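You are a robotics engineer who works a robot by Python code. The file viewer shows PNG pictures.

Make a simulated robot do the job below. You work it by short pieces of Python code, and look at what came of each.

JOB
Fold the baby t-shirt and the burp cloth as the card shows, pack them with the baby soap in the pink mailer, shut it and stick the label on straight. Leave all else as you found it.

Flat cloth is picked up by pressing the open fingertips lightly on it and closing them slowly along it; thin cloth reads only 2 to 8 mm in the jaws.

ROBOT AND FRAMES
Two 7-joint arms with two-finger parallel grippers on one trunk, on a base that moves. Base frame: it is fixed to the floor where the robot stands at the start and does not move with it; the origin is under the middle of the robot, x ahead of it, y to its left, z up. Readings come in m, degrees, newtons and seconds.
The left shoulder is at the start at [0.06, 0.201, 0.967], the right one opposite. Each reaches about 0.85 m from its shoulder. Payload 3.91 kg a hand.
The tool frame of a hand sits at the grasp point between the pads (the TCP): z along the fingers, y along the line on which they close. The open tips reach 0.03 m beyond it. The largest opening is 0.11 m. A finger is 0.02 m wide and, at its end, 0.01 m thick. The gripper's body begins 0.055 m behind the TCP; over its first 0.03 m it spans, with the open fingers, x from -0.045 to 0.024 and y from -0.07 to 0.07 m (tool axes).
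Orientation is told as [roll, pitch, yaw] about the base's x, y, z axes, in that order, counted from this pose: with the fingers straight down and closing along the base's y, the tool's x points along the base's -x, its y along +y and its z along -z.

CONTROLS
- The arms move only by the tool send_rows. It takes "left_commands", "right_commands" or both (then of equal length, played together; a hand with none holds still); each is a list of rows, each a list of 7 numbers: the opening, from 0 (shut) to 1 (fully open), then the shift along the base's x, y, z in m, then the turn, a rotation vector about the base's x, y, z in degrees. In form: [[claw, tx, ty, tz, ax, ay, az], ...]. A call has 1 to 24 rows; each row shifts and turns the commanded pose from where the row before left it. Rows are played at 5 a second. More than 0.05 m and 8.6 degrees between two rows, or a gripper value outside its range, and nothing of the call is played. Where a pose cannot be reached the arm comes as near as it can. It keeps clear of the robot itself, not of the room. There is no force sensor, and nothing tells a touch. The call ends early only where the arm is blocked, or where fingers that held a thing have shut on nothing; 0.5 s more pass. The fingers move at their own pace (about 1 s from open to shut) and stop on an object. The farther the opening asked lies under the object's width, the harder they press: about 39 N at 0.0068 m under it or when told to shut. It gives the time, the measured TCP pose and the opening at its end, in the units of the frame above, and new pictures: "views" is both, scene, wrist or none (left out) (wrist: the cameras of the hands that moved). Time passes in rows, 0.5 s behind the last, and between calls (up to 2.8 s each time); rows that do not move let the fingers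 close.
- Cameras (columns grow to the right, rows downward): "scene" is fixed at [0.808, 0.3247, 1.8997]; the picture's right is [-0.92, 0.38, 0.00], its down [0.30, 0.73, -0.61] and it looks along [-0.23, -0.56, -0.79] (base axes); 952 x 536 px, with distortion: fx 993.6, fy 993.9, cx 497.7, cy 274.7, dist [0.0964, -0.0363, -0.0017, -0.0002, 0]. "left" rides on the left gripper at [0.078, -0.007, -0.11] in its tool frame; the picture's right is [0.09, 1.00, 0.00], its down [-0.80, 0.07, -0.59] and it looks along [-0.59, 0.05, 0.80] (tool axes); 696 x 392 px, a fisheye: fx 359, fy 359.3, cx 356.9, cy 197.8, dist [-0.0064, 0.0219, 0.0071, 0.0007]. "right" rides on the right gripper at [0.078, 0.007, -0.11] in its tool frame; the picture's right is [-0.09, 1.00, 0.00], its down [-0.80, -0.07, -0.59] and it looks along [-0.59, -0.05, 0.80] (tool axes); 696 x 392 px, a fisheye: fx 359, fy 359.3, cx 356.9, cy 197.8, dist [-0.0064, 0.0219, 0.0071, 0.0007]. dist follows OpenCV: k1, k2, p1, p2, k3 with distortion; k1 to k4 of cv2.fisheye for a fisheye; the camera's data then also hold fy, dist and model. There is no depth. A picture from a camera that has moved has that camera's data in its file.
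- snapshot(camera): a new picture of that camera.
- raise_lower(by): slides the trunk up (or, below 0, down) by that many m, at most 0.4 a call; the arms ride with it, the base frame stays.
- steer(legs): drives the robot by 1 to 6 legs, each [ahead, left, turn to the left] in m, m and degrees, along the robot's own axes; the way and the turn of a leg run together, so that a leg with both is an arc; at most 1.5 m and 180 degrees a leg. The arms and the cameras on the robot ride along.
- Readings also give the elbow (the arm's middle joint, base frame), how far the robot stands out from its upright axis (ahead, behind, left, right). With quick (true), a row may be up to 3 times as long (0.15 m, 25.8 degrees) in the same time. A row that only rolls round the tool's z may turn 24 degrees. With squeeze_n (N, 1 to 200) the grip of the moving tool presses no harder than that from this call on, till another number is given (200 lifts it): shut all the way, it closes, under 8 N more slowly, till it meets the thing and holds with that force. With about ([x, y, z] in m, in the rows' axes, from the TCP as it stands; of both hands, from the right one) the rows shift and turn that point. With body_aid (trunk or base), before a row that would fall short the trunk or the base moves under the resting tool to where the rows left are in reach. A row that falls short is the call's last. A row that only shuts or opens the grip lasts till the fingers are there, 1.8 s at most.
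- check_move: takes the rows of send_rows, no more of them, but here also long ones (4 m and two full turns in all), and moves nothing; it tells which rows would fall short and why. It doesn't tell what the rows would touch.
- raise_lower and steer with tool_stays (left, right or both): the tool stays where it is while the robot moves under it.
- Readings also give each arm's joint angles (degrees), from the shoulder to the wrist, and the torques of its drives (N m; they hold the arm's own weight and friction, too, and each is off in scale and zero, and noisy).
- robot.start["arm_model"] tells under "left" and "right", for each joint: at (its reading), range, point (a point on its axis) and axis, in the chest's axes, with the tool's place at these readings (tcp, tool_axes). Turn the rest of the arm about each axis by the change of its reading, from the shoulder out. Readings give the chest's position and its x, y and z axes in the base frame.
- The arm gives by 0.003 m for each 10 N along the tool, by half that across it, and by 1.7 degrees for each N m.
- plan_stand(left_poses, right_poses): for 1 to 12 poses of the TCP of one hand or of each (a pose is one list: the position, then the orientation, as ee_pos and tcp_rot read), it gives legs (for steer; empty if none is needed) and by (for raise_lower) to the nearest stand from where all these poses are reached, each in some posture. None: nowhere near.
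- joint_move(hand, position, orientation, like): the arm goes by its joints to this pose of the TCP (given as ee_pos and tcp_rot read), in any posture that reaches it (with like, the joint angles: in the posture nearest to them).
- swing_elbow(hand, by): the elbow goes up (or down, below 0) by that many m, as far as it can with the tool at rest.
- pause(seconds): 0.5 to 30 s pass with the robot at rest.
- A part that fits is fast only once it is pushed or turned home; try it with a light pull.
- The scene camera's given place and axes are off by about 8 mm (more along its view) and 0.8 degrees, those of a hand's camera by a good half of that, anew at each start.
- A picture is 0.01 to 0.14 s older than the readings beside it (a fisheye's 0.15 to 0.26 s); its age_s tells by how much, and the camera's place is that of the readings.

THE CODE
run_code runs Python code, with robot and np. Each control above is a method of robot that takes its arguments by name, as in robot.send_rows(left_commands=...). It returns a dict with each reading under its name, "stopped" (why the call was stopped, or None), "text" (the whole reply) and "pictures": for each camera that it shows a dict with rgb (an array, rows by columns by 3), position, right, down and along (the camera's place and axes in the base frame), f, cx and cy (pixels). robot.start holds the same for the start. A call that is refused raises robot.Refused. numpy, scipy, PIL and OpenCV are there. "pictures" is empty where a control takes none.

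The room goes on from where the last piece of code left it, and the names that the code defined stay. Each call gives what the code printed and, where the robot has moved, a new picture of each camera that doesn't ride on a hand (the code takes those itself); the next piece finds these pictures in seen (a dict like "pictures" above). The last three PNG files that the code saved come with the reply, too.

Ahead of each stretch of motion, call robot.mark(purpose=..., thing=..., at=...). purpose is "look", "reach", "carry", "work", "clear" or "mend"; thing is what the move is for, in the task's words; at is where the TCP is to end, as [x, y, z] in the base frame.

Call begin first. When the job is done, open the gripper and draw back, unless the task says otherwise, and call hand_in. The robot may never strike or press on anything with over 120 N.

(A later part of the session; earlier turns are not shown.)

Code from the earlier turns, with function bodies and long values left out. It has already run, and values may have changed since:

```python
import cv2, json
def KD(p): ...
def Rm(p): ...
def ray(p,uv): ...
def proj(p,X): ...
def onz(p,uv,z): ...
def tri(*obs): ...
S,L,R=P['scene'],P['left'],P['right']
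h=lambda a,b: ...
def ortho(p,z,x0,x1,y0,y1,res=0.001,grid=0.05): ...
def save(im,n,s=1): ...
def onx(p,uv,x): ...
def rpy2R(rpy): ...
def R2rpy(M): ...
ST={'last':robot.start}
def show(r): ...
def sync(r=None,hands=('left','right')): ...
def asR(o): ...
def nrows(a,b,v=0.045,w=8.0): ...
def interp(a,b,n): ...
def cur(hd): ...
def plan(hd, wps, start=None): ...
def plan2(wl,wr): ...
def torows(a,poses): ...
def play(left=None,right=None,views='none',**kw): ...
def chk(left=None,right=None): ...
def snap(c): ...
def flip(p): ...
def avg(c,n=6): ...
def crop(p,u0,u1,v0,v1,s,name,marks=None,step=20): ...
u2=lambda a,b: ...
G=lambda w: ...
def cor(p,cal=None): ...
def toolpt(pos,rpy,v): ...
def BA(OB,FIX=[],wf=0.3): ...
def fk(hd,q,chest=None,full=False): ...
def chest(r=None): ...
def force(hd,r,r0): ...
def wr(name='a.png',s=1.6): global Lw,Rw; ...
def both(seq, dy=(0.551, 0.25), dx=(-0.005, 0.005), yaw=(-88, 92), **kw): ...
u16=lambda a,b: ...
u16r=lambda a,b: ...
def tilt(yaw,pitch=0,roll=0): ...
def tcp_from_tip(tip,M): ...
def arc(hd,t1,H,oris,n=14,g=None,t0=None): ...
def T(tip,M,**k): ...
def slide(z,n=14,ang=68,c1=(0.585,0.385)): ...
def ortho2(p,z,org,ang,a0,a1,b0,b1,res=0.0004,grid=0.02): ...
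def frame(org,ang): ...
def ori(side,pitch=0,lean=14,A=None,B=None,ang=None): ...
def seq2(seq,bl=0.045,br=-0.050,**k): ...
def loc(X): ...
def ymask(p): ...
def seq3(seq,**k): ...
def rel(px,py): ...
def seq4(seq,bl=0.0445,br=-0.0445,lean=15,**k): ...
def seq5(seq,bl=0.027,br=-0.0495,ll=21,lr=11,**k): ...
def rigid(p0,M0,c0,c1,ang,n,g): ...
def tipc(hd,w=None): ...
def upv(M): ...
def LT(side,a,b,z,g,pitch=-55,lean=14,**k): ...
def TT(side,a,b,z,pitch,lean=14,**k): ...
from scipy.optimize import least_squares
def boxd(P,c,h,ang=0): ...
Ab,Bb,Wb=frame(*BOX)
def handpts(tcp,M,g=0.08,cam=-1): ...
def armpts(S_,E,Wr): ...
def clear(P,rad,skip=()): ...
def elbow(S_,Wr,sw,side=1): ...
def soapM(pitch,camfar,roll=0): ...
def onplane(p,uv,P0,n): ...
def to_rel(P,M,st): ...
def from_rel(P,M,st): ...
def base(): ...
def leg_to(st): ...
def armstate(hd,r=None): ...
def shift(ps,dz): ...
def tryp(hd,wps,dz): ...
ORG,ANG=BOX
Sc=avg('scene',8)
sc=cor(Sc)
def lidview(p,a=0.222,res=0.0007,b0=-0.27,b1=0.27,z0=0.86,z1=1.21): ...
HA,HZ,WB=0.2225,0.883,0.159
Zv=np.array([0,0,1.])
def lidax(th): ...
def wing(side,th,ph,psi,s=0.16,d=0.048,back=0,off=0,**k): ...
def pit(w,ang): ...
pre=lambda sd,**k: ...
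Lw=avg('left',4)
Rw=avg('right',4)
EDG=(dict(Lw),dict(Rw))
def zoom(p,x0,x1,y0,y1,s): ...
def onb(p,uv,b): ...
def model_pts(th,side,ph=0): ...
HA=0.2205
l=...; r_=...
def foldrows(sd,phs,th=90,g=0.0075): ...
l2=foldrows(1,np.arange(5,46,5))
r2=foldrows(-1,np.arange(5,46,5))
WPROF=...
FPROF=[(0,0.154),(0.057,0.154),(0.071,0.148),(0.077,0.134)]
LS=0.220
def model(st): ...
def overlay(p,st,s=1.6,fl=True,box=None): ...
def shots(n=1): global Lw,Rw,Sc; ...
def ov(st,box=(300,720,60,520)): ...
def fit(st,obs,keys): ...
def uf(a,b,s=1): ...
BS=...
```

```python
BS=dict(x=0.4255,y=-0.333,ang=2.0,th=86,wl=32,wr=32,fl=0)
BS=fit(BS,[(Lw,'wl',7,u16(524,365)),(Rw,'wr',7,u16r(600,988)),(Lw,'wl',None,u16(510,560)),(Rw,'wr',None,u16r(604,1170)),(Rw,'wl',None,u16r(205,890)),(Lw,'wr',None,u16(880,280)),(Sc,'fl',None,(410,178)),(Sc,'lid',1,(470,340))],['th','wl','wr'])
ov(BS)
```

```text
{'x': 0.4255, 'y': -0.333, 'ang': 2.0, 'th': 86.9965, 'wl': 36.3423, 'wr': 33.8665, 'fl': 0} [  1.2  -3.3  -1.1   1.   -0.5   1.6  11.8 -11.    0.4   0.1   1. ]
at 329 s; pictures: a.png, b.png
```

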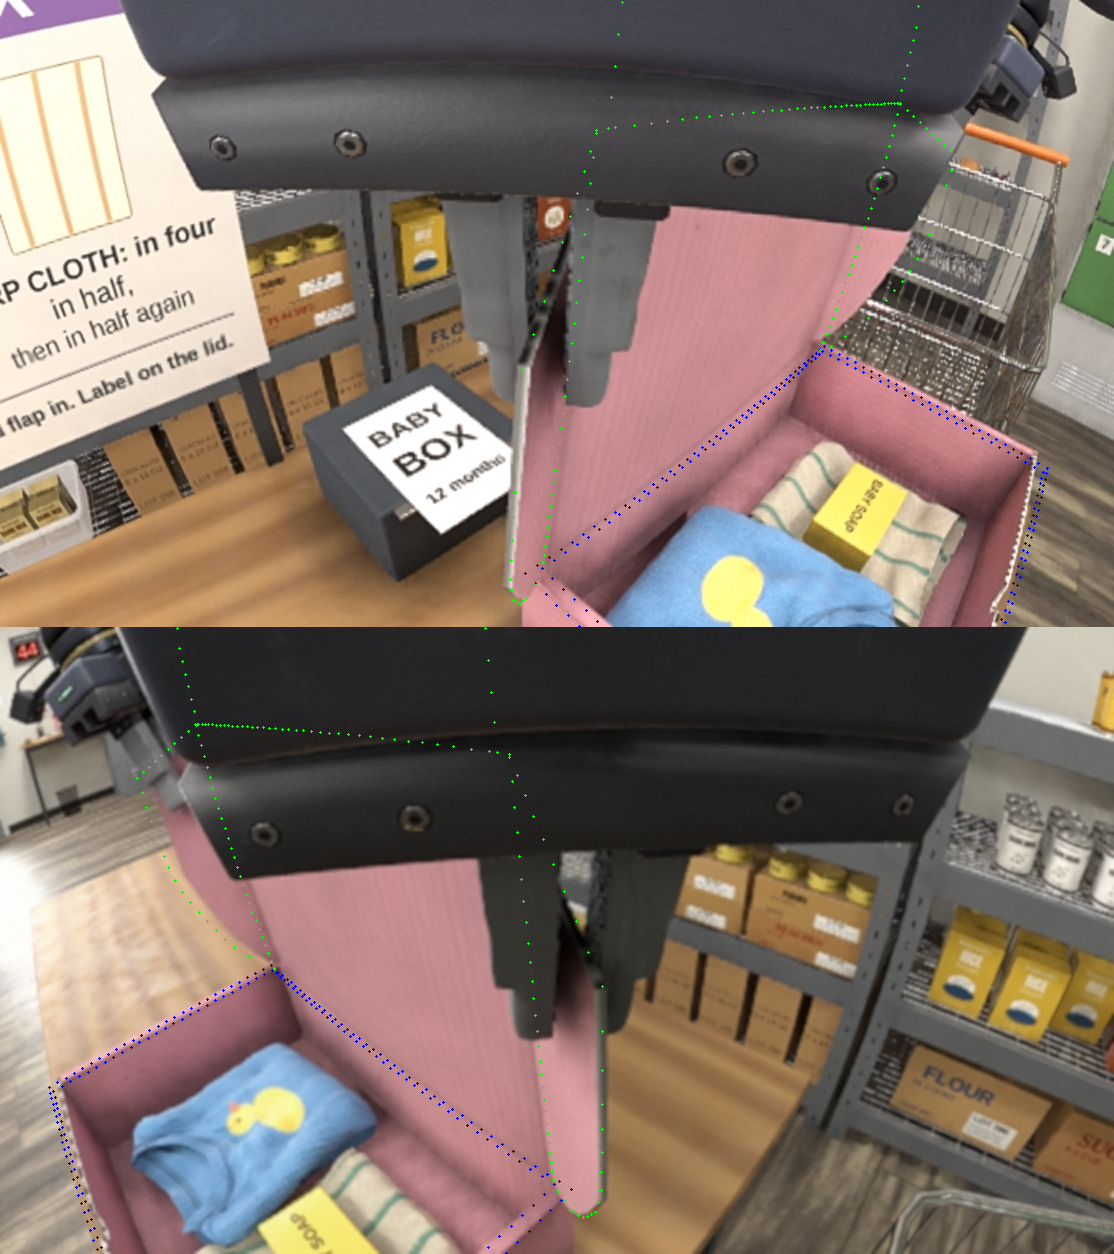

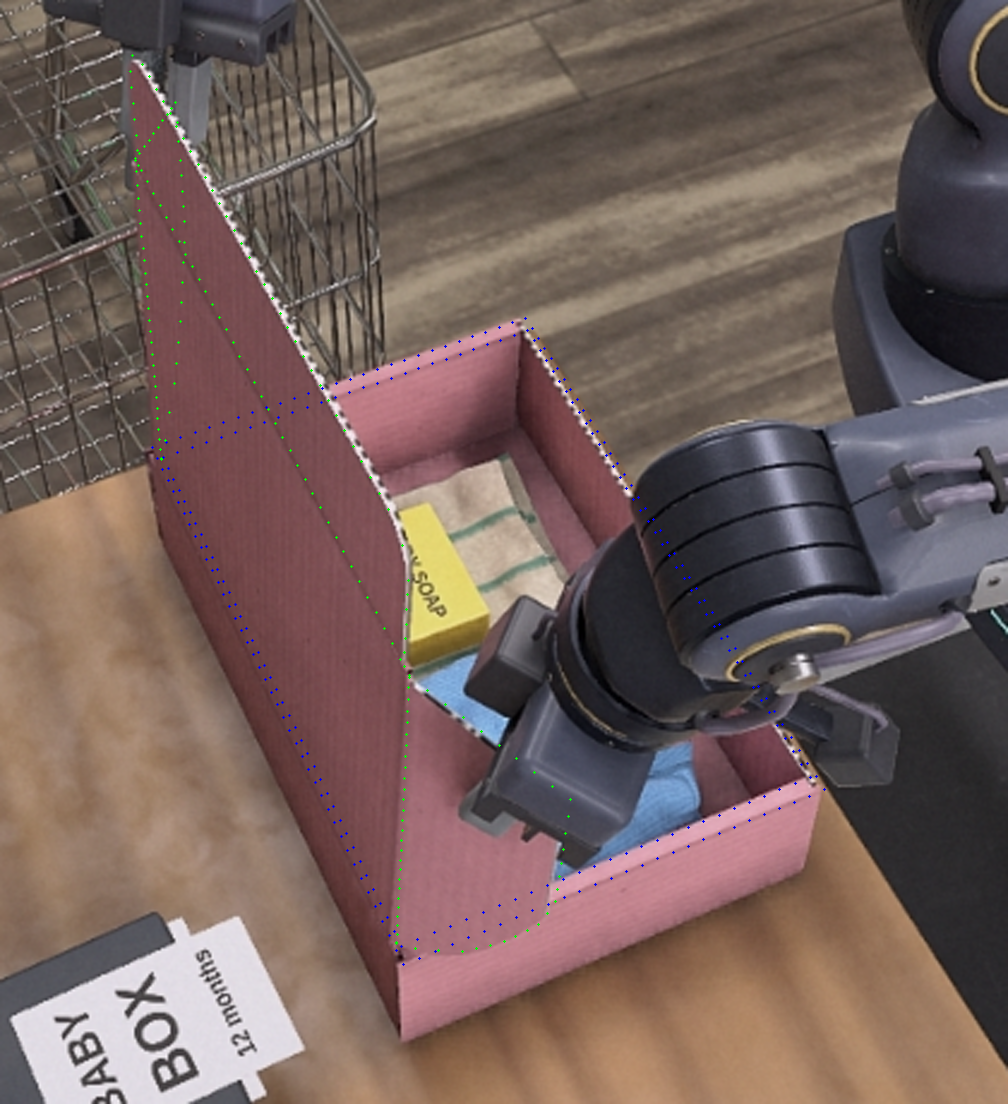

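```python
def to16(u,right=False): return np.round([(695-u[0]+.5)*1.6-.5,(391-u[1]+.5)*1.6-.5+(627 if right else 0)],1)
LB=np.array([onz(sc,uv,0.872) for uv in[(426.5,496.5),(399,441.3),(303.5,483.5)]]); print(np.round(LB,4))
print('now',[to16(u) for u in proj(cor(Lw),LB)],'seen (441,533) - (428,386)')
print('edge',[to16(u) for u in proj(cor(EDG[0]),LB)],'seen (489,584) (501,497) (341,494)')
st0=dict(x=0.426,y=-0.335,ang=2.0,th=90,wl=0,wr=0,fl=0)
save(np.vstack([overlay(EDG[0],st0),overlay(EDG[1],st0)]),'a.png')
a=S['rgb'][170:510,350:660];b=Sc['rgb'][170:510,350:660]
g=lambda x:cv2.cvtColor(x,cv2.COLOR_RGB2GRAY)
save(np.dstack([g(a),g(b),g(b)]),'b.png',3)
print(ST['last']['chest position'],ST['last']['chest axes'],base())
```

```text
[[ 0.6968 -0.1386  0.872 ]
 [ 0.7026 -0.214   0.872 ]
 [ 0.8167 -0.2061  0.872 ]]
now [array([442.5, 530.8]), array([540.4, 471. ]), array([438.6, 384.6])] seen (441,533) - (428,386)
edge [array([483.4, 586.2]), array([496.5, 499.4]), array([338.8, 495.9])] seen (489,584) (501,497) (341,494)
[0.0452, -0.3364, 0.9665] [[0.9999, 0.0115, -0.0021], [-0.0115, 0.9999, 0.0001], [0.0021, -0.0001, 1.0]] [ 0.0442 -0.3392  0.7   ]
at 329 s; pictures: a.png, b.png
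```

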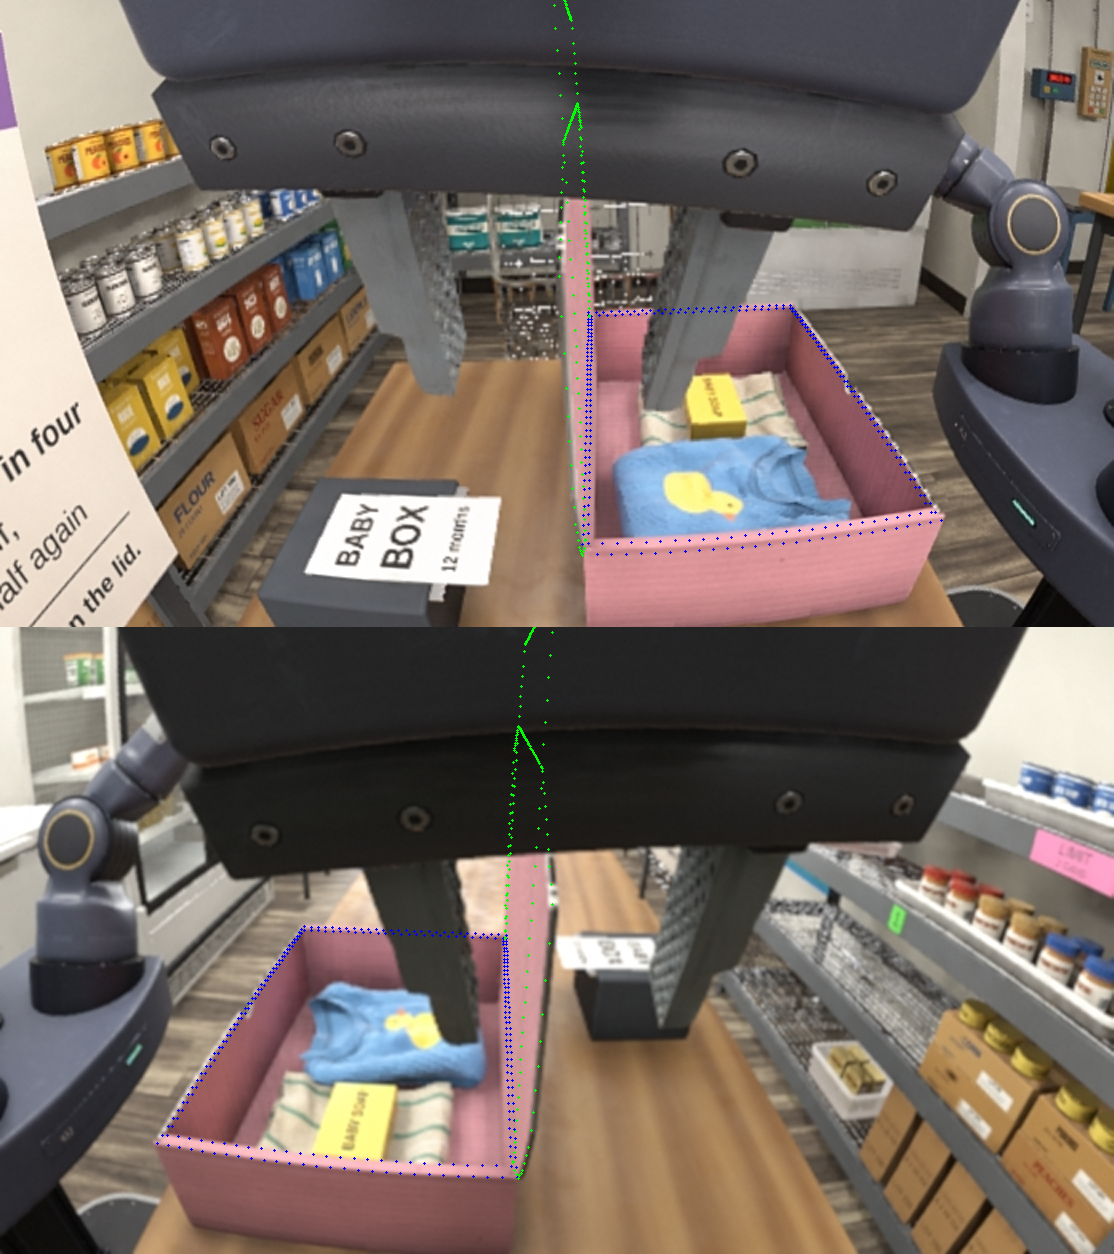

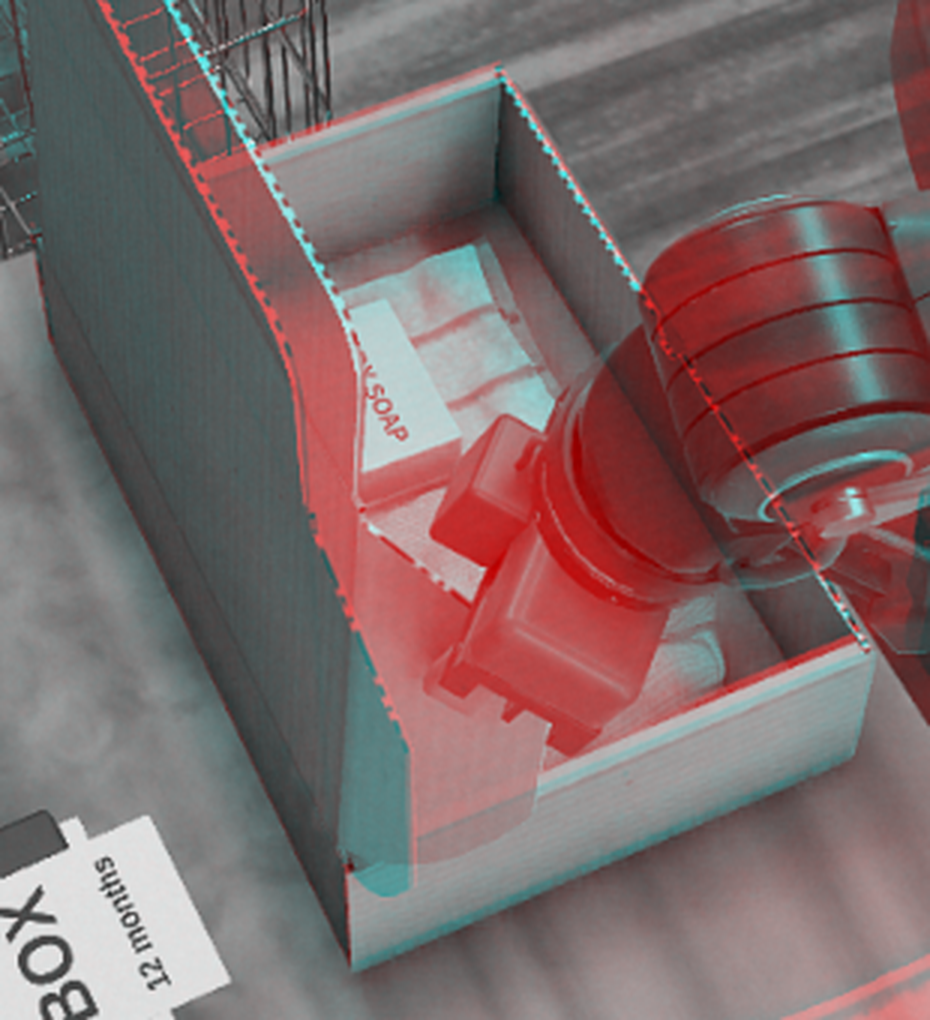

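```python
ORG=np.array([0.426,-0.3335]);A_,B_,W=frame(ORG,ANG)
l2=foldrows(1,np.arange(51,100,6),th=89.5); r2=foldrows(-1,np.arange(51,100,6),th=89.5)
if chk(l2,r2):
    r=play(l2,r2); shots(); BS.update(wl=92,wr=92,th=87); ov(BS)
```

```text
every row is in reach
left pos [0.5835, -0.1774, 1.0709] rot [-0.4, -17.6, 11.4] open 0.007 | err mm [ 0.1  0.4 -0.3] | q [-25.5, 24.3, -7.0, 74.2, -25.1, 73.2, 32.5] tq [-5.27, -10.29, 3.29, -6.67, 0.2, -0.44, -0.07] elb [0.226, -0.083, 1.276]
right pos [0.5933, -0.4782, 1.0711] rot [0.2, -17.6, -7.1] open 0.0076 | err mm [-0.6 -0.4 -0.1] | q [-0.9, 27.8, 31.2, 72.6, -42.3, 79.8, 39.5] tq [-5.07, -7.81, 3.69, -7.11, 0.26, -0.47, 0.22] elb [0.264, -0.636, 1.248]
t 331.5 stopped None
at 331 s; pictures: scene, a.png, b.png
```

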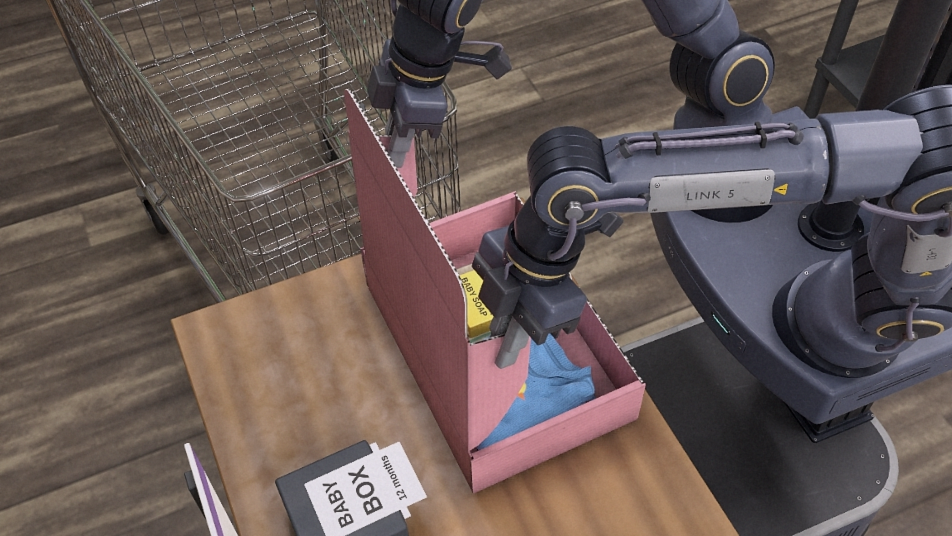

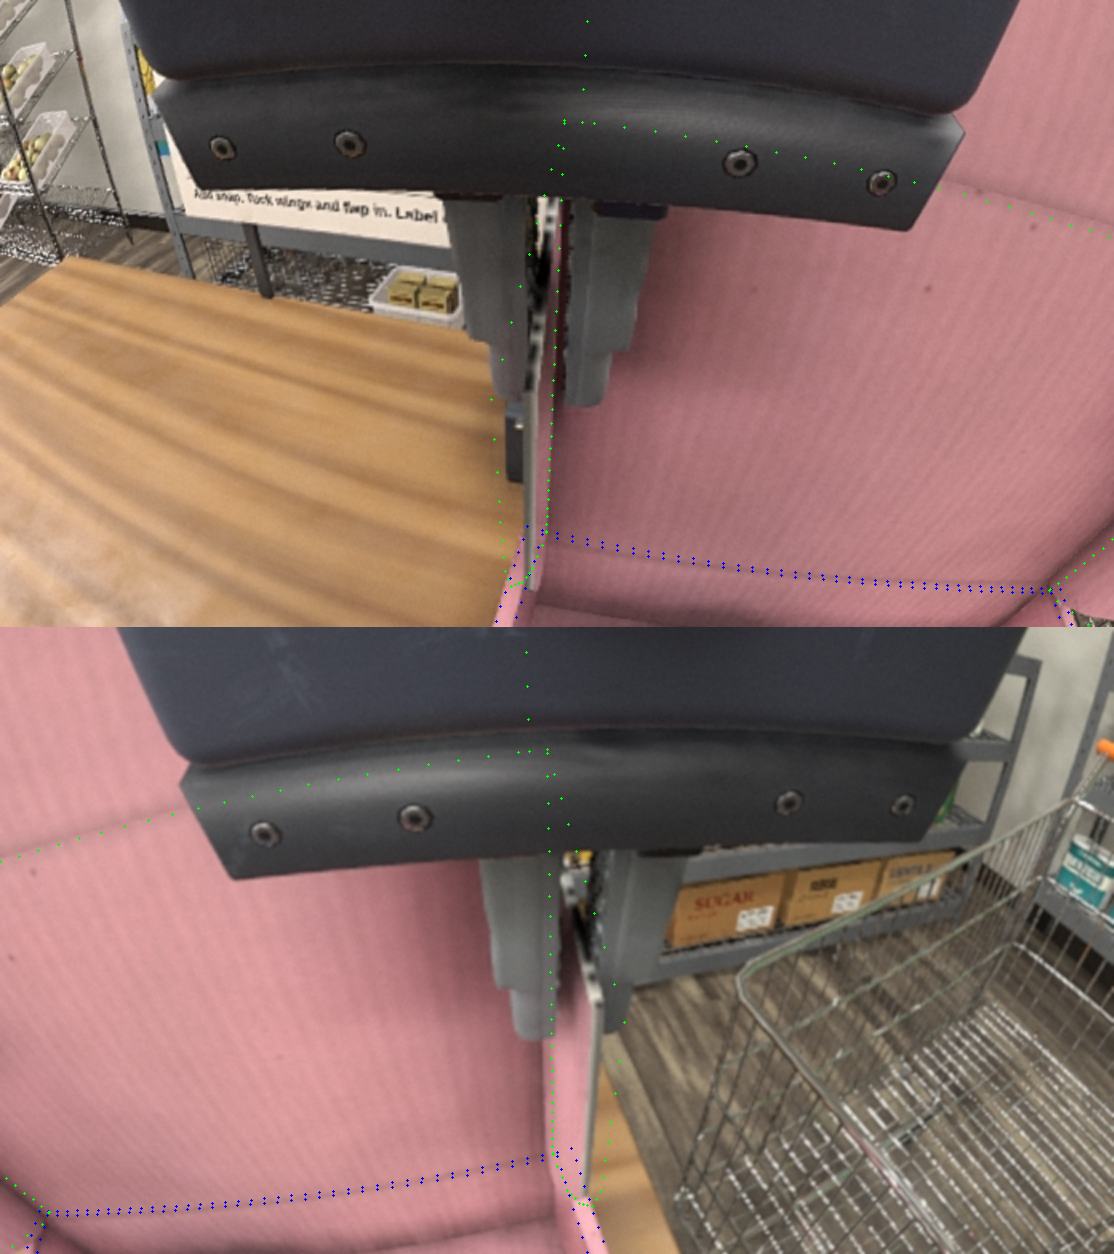

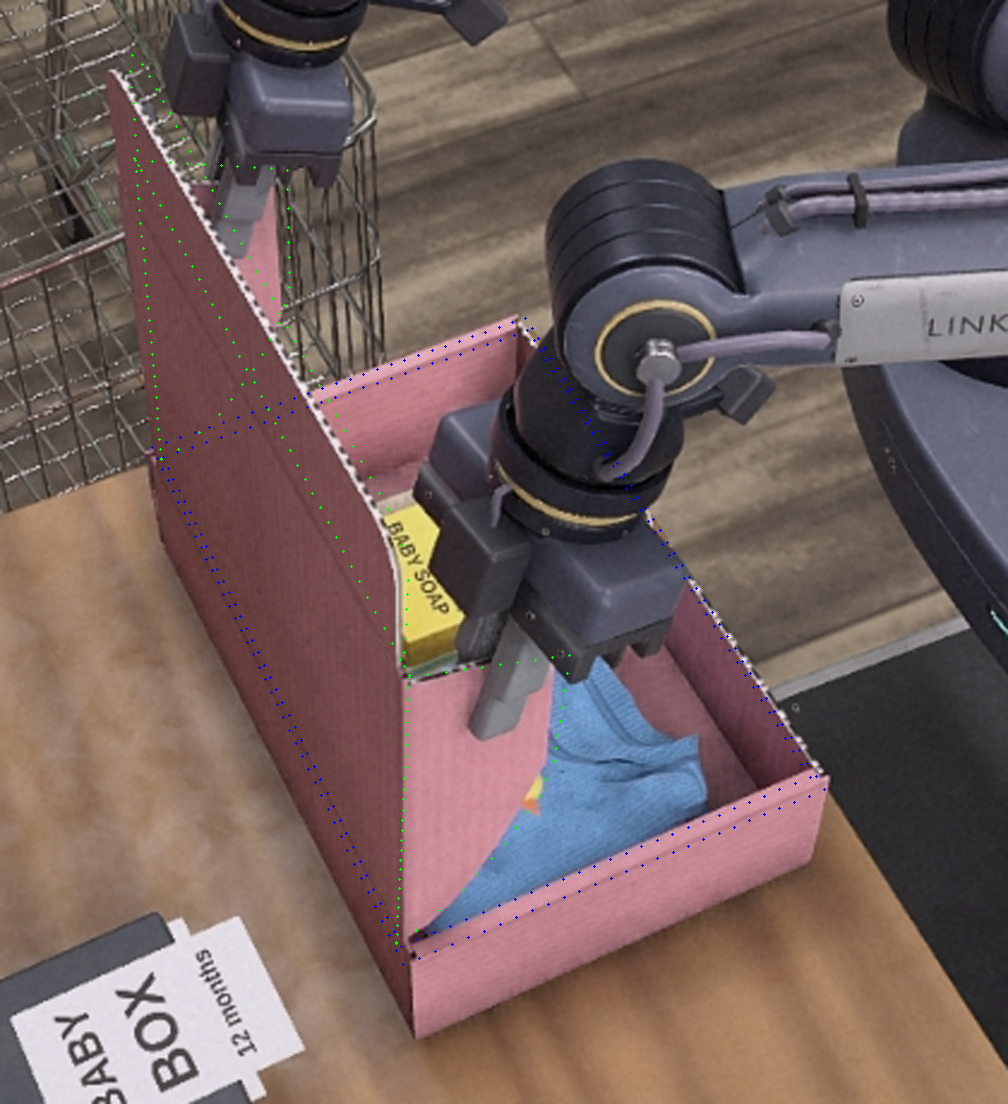

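```python
pl,Ml,_=cur('left');pr,Mr,_=cur('right')
r=play([(pl,Ml,G(0.07))],[(pr,Mr,G(0.07))]); shots(2); BS.update(wl=85,wr=85,th=88,ang=2.7); ov(BS)
```

```text
left pos [0.5834, -0.1782, 1.0708] rot [-0.3, -17.5, 11.1] open 0.0699 | err mm [ 0.  -0.4 -0.4] | q [-25.5, 24.4, -6.9, 74.1, -25.1, 73.2, 32.2] tq [-4.22, -9.85, 2.42, -6.57, -0.11, -0.19, -0.01] elb [0.226, -0.084, 1.276]
right pos [0.594, -0.4776, 1.0714] rot [0.3, -17.4, -7.0] open 0.0699 | err mm [0.1 0.2 0.2] | q [-0.9, 28.1, 31.2, 72.2, -42.2, 80.0, 39.3] tq [-4.11, -7.78, 3.34, -7.77, 0.03, -0.22, 0.19] elb [0.266, -0.635, 1.247]
t 332.6 stopped None
at 333 s; pictures: scene, a.png, b.png
```

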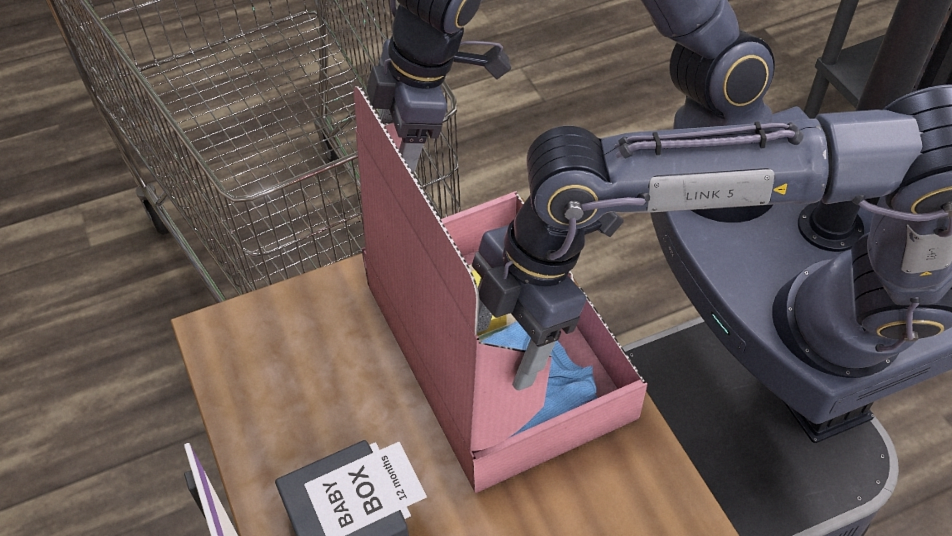

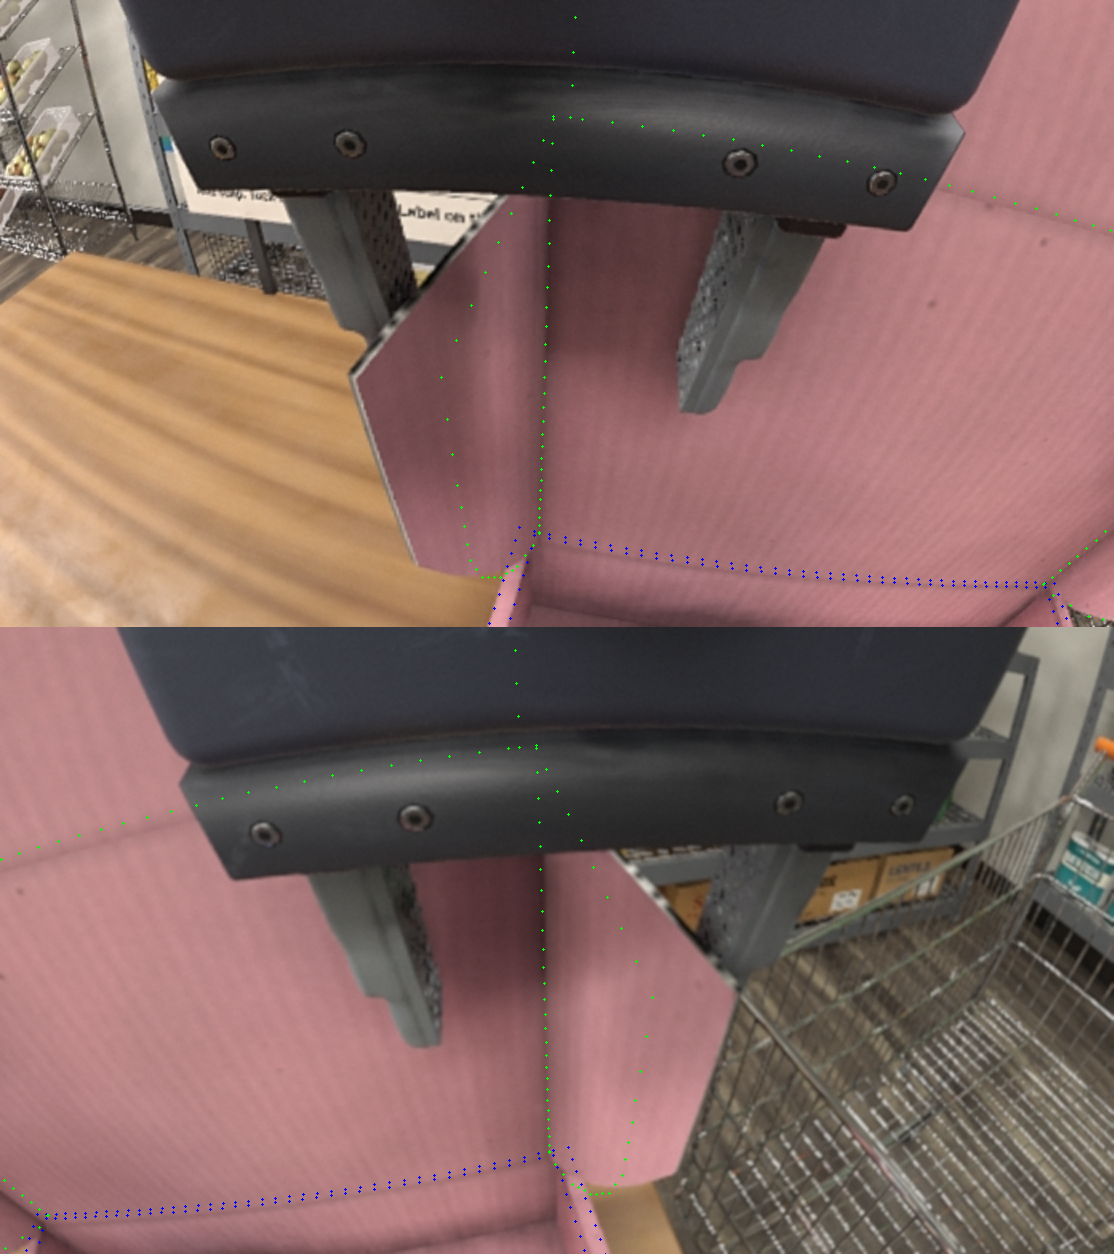

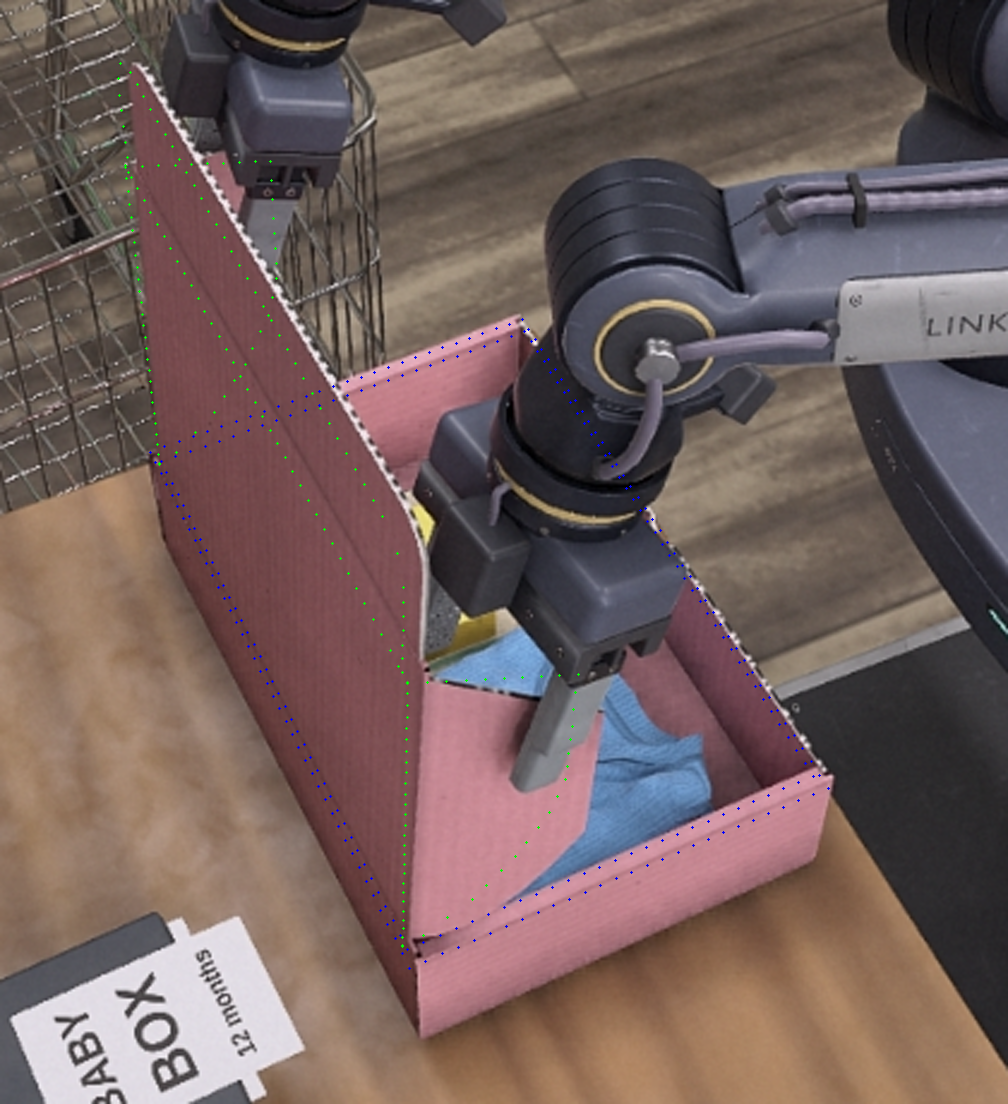

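```python
gray=lambda x:cv2.cvtColor(x,cv2.COLOR_RGB2GRAY).astype(np.float32)
def track(p,uv,h=9,R=25,ref=None):
    ref=ref or S; u,v=uv; f=lambda im:(im[...,0].astype(np.float32)*0.5+im[...,2]*1.0-im[...,1]*1.0)
    t=f(ref['rgb'])[v-h:v+h+1,u-h:u+h+1]; im=f(p['rgb'])[v-h-R:v+h+R+1,u-h-R:u+h+R+1]
    c=cv2.matchTemplate(im,t,cv2.TM_CCOEFF_NORMED); j,i=np.unravel_index(c.argmax(),c.shape)
    if 0<i<2*R and 0<j<2*R:
        dx=(c[j,i-1]-c[j,i+1])/(2*(c[j,i-1]-2*c[j,i]+c[j,i+1])); dy=(c[j-1,i]-c[j+1,i])/(2*(c[j-1,i]-2*c[j,i]+c[j+1,i]))
    else: dx=dy=0
    return np.array([i-R+dx,j-R+dy]),float(c.max())
CORN={'NRt':((517,193),(-0.003,-0.170,0.882)),'NLt':((639,385),(-0.003,0.170,0.882)),'NLb':((634,420),(-0.003,0.170,0.801)),'BLb':((468,488),(0.222,0.170,0.801)),'BRb':((367,283),(0.222,-0.170,0.801))}
def boxpose(p,use=None,R=25):
    s0=cor(S); ob=[]
    for k,(uv,X) in CORN.items():
        d,c=track(p,uv,R=R); print(k,np.round(d,1),round(c,2),end=' | ')
        if (use is None and c>0.8) or (use and k in use): ob.append((X,proj(s0,Wb(*X)[None])[0]+d))
    def res(v):
        Wm=frame(v[:2],v[2])[2]; return np.concatenate([proj(s0,Wm(*X)[None])[0]-u for X,u in ob])
    o=least_squares(res,[0.426,-0.335,2.0],x_scale=[0.001,0.001,0.3]); print('\n',np.round(o.x,4),np.round(o.fun,1)); return o.x
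bp=boxpose(Sc)
```

```text
Traceback (most recent call last):
  File "code134", line 19, in <module>
    bp=boxpose(Sc)
  File "code134", line 14, in boxpose
    d,c=track(p,uv,R=R); print(k,np.round(d,1),round(c,2),end=' | ')
        ~~~~~^^^^^^^^^^
  File "code134", line 5, in track
    c=cv2.matchTemplate(im,t,cv2.TM_CCOEFF_NORMED); j,i=np.unravel_index(c.argmax(),c.shape)
cv2.error: OpenCV(4.12.0) /io/opencv/modules/imgproc/src/templmatch.cpp:1168: error: (-215:Assertion failed) (depth == CV_8U || depth == CV_32F) && type == _templ.type() && _img.dims() <= 2 in function 'matchTemplate'
at 333 s; pictures: none, as the robot has not moved
```

```python
def track(p,uv,h=9,R=25,ref=None):
    ref=ref or S; u,v=uv
    def f(im):
        im=im.astype(np.float32); return ((im[...,0]*0.5+im[...,2]-im[...,1])/(im.mean(-1)+20)).astype(np.float32)
    t=f(ref['rgb'])[v-h:v+h+1,u-h:u+h+1]; im=f(p['rgb'])[v-h-R:v+h+R+1,u-h-R:u+h+R+1]
    c=cv2.matchTemplate(np.ascontiguousarray(im),np.ascontiguousarray(t),cv2.TM_CCOEFF_NORMED); j,i=np.unravel_index(c.argmax(),c.shape)
    if 0<i<2*R and 0<j<c.shape[0]-1:
        dx=(c[j,i-1]-c[j,i+1])/(2*(c[j,i-1]-2*c[j,i]+c[j,i+1])); dy=(c[j-1,i]-c[j+1,i])/(2*(c[j-1,i]-2*c[j,i]+c[j+1,i]))
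    else: dx=dy=0
    return np.array([i-R+dx,j-R+dy]),float(c.max())
bp=boxpose(Sc,R=14)
a=S['rgb'][170:510,350:660];b=Sc['rgb'][170:510,350:660]
save(np.hstack([a,b]),'b.png',2.4)
```

```text
NRt [-0.1  0.6] 0.98 | NLt [ 6.5 -1.8] 0.96 | NLb [ 6.1 -1.8] 0.99 | BLb [8.3 2.1] 0.99 | BRb [-0. -1.] 0.97 | 
 [ 0.4219 -0.3349  3.1957] [ 0.6 -0.6 -0.7 -0.4 -0.6 -0.4 -0.7 -1.2  1.7  3.5]
at 333 s; pictures: b.png
```

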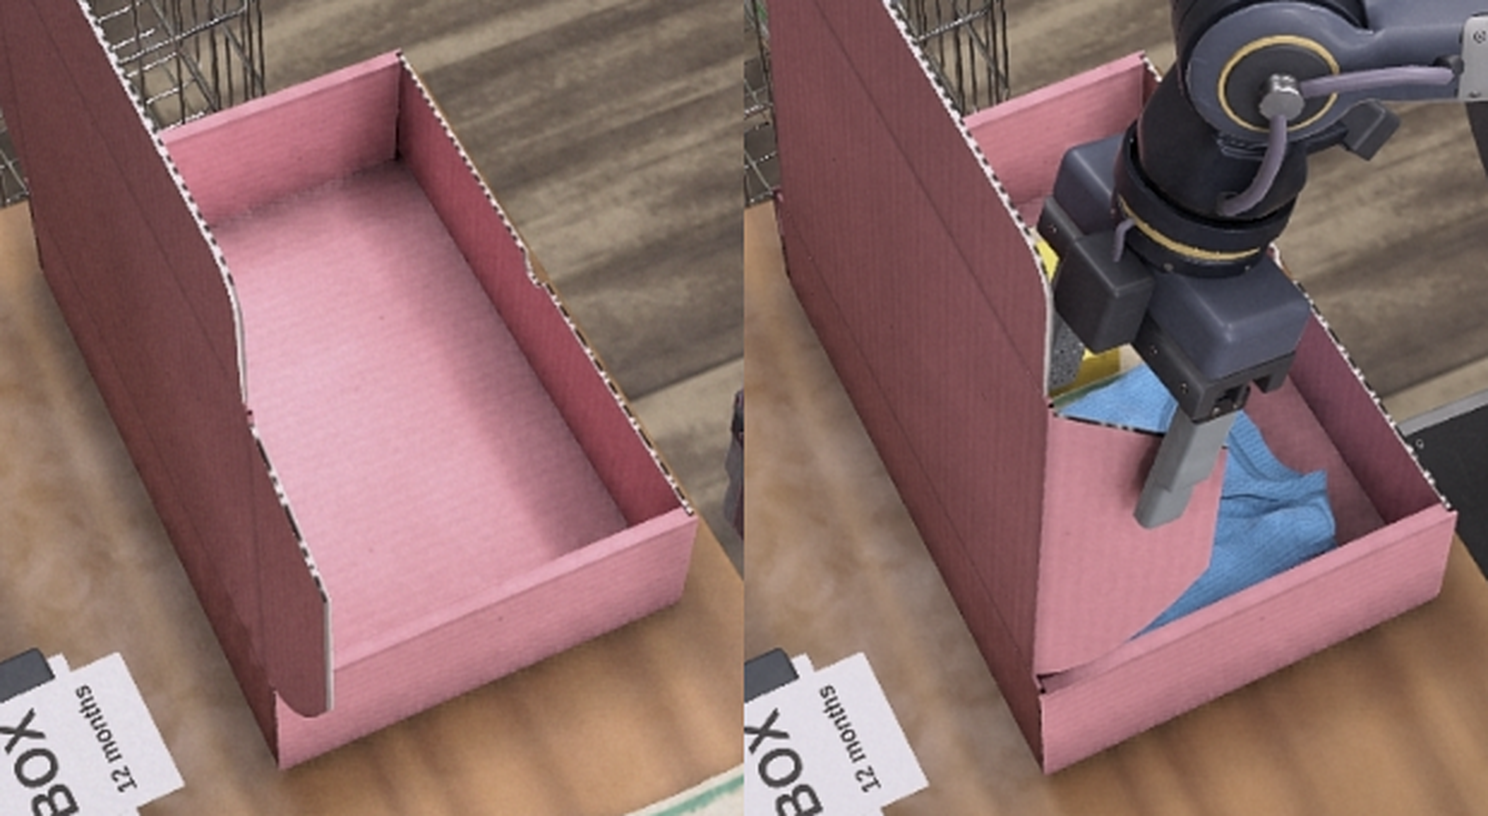

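```python
bp=boxpose(Sc,use=('NRt','NLt','NLb','BLb'),R=14)
ORG=bp[:2].copy();ANG=float(bp[2]);A_,B_,W=frame(ORG,ANG)
def lidrows(sd,ths,ph=101,g=0.0075,psi=lambda th:18-(87-th)*0.1):
    return [(w['p'],w['o'],G(g)) for w in (wing(sd,th,ph,psi(th)) for th in ths)]
l,r_=plan2([wing(1,87,101,18,g=G(0.0075),n=5)],[wing(-1,87,101,18,g=G(0.0075),n=5)])
l2=lidrows(1,[87,85,82,78,74,70,66,62]); r2=lidrows(-1,[87,85,82,78,74,70,66,62])
l3=lidrows(1,[58,54,50,46,42,38]); r3=lidrows(-1,[58,54,50,46,42,38])
robot.mark(purpose='work',thing='mailer lid',at=list(l3[-2][0]))
if chk(l+l2+l3,r_+r2+r3):
    r=play(l+l2,r_+r2); shots(); BS.update(x=ORG[0],y=ORG[1],ang=ANG,wl=97,wr=97,th=62); ov(BS); boxpose(Sc,R=14)
```

```text
NRt [-0.1  0.6] 0.98 | NLt [ 6.5 -1.8] 0.96 | NLb [ 6.1 -1.8] 0.99 | BLb [8.3 2.1] 0.99 | BRb [-0. -1.] 0.97 | 
 [ 0.4223 -0.3341  3.4431] [ 0.1  0.1 -0.1  0.  -0.1  0.   0.2 -0.1]
every row is in reach
left pos [0.4967, -0.1815, 1.0234] rot [-7.1, -42.9, 17.9] open 0.0084 | err mm [ 0.2 -0.5 -0.6] | q [-37.7, 4.2, -10.1, 118.1, -62.0, 42.6, 76.6] tq [-2.36, -3.65, 2.23, -6.03, -0.61, -0.26, -0.01] elb [0.119, -0.033, 1.288]
right pos [0.5136, -0.4762, 1.0231] rot [7.0, -42.6, -11.2] open 0.0084 | err mm [-0.7  0.9 -0.9] | q [0.9, 5.7, 28.0, 116.3, -62.4, 40.9, 70.5] tq [-1.81, -3.69, 2.23, -8.98, -0.2, -0.24, 0.11] elb [0.14, -0.652, 1.282]
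t 335.7 stopped None
NRt [ 1.5 -1.3] 0.97 | NLt [12.2 -5.8] 0.96 | NLb [11.6 -6.1] 0.99 | BLb [14  1] 0.93 | BRb [4.1 2.6] 0.98 | 
 [ 0.4164 -0.3363  4.1856] [ 0.3  0.1 -0.8  0.1 -0.7  0.6  1.1 -1.1  0.1  0.7]
at 336 s; pictures: scene, a.png, b.png
```

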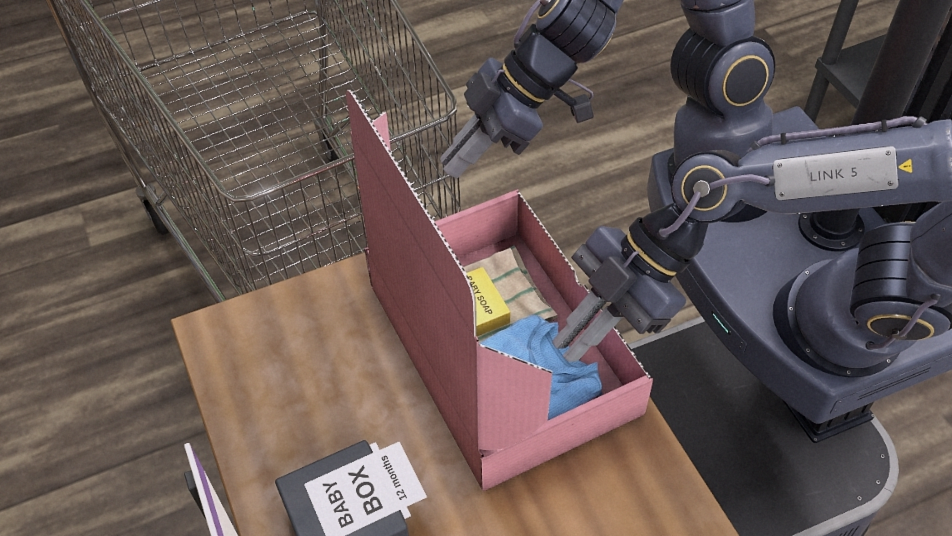

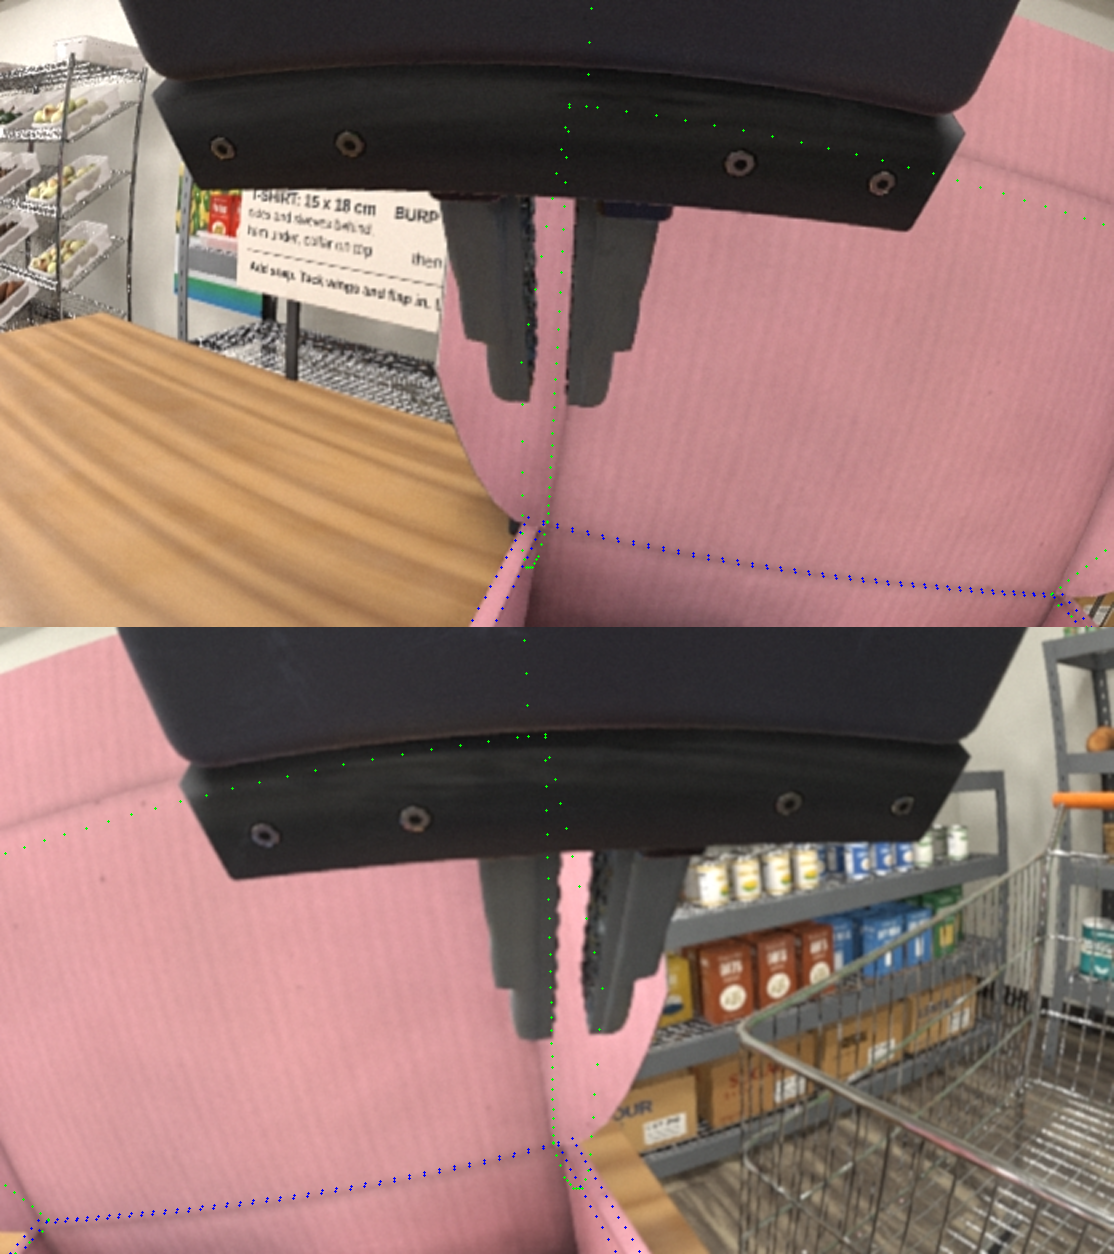

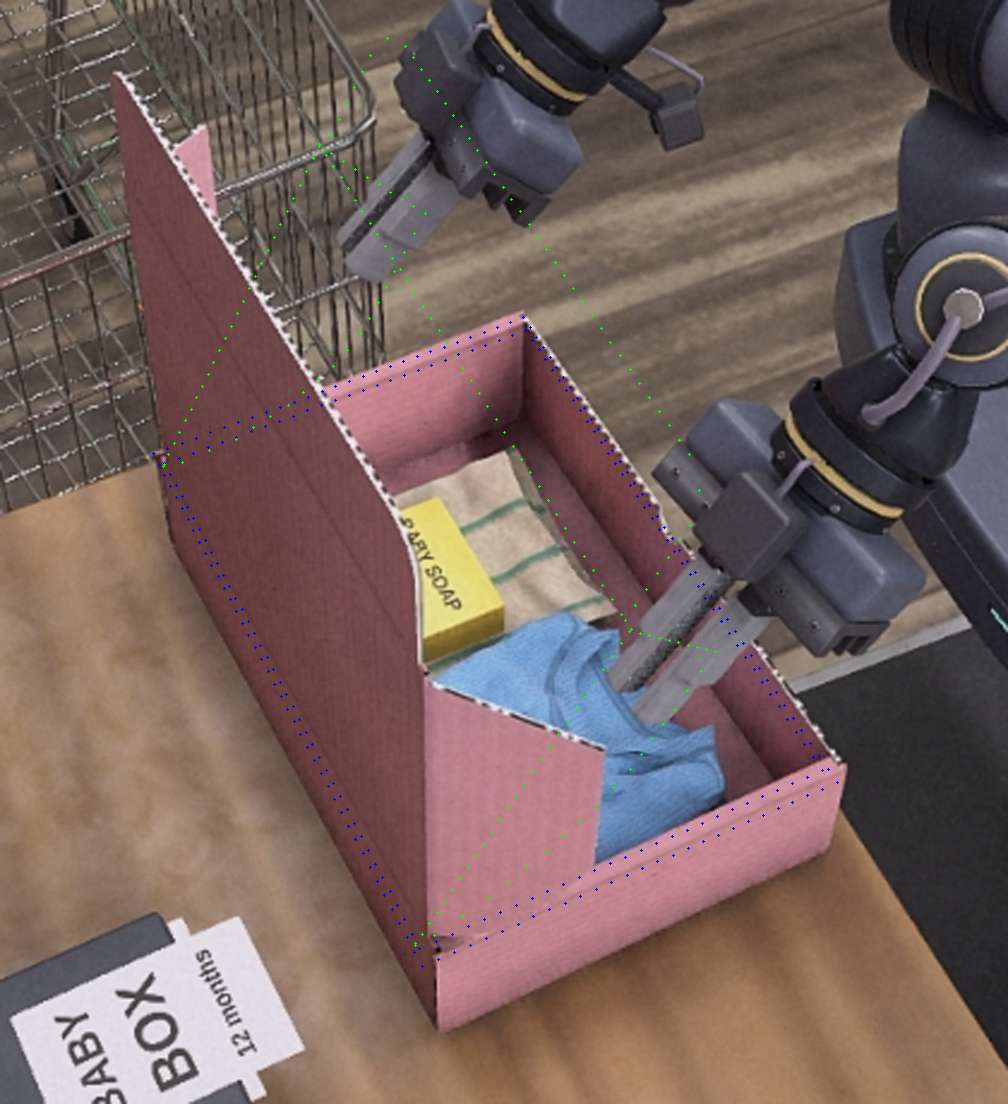

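```python
shots(4); bp=boxpose(Sc,use=('NRt','NLt','NLb','BLb'),R=16)
ORG=bp[:2].copy();ANG=float(bp[2]);A_,B_,W=frame(ORG,ANG)
BS.update(x=ORG[0],y=ORG[1],ang=ANG,th=88,wl=55,wr=55)
BS=fit(BS,[(Sc,'wl',7,(551.5,371.5)),(Sc,'wr',7,(386,112.5)),(Sc,'lid',1,(478.5,341)),(Sc,'fl',None,(407,181)),(Lw,'wl',None,u16(437,365)),(Rw,'wr',None,u16r(665,1000))],['th','wl','wr'])
save(np.hstack([overlay(Lw,BS,6,True,(280,390,270,392)),overlay(Rw,BS,6,True,(310,420,270,392))]),'a.png'); save(overlay(Sc,BS,2.4,False,(300,720,60,520)),'b.png')
save(np.hstack([zoom(Lw,280,390,270,392,6),zoom(Rw,310,420,270,392,6)]),'c.png')
```

```text
NRt [ 1.6 -1.4] 0.98 | NLt [12.2 -5.8] 0.97 | NLb [11.1 -5.3] 0.99 | BLb [16  0] 0.99 | BRb [4.1 2.8] 0.98 | 
 [ 0.4162 -0.3362  4.3108] [ 0.1  0.3 -0.2 -0.   0.3 -0.4 -0.2  0.1]
{'x': np.float64(0.41615132476432304), 'y': np.float64(-0.3361591273506385), 'ang': 4.3108054028399065, 'th': 89.6023, 'wl': 53.9001, 'wr': 50.6971, 'fl': 0} [ 3.6  0.  -0.7 -3.8 -0.1  2.3 -0.2  0.3  3.4]
at 336 s; pictures: a.png, b.png, c.png
```

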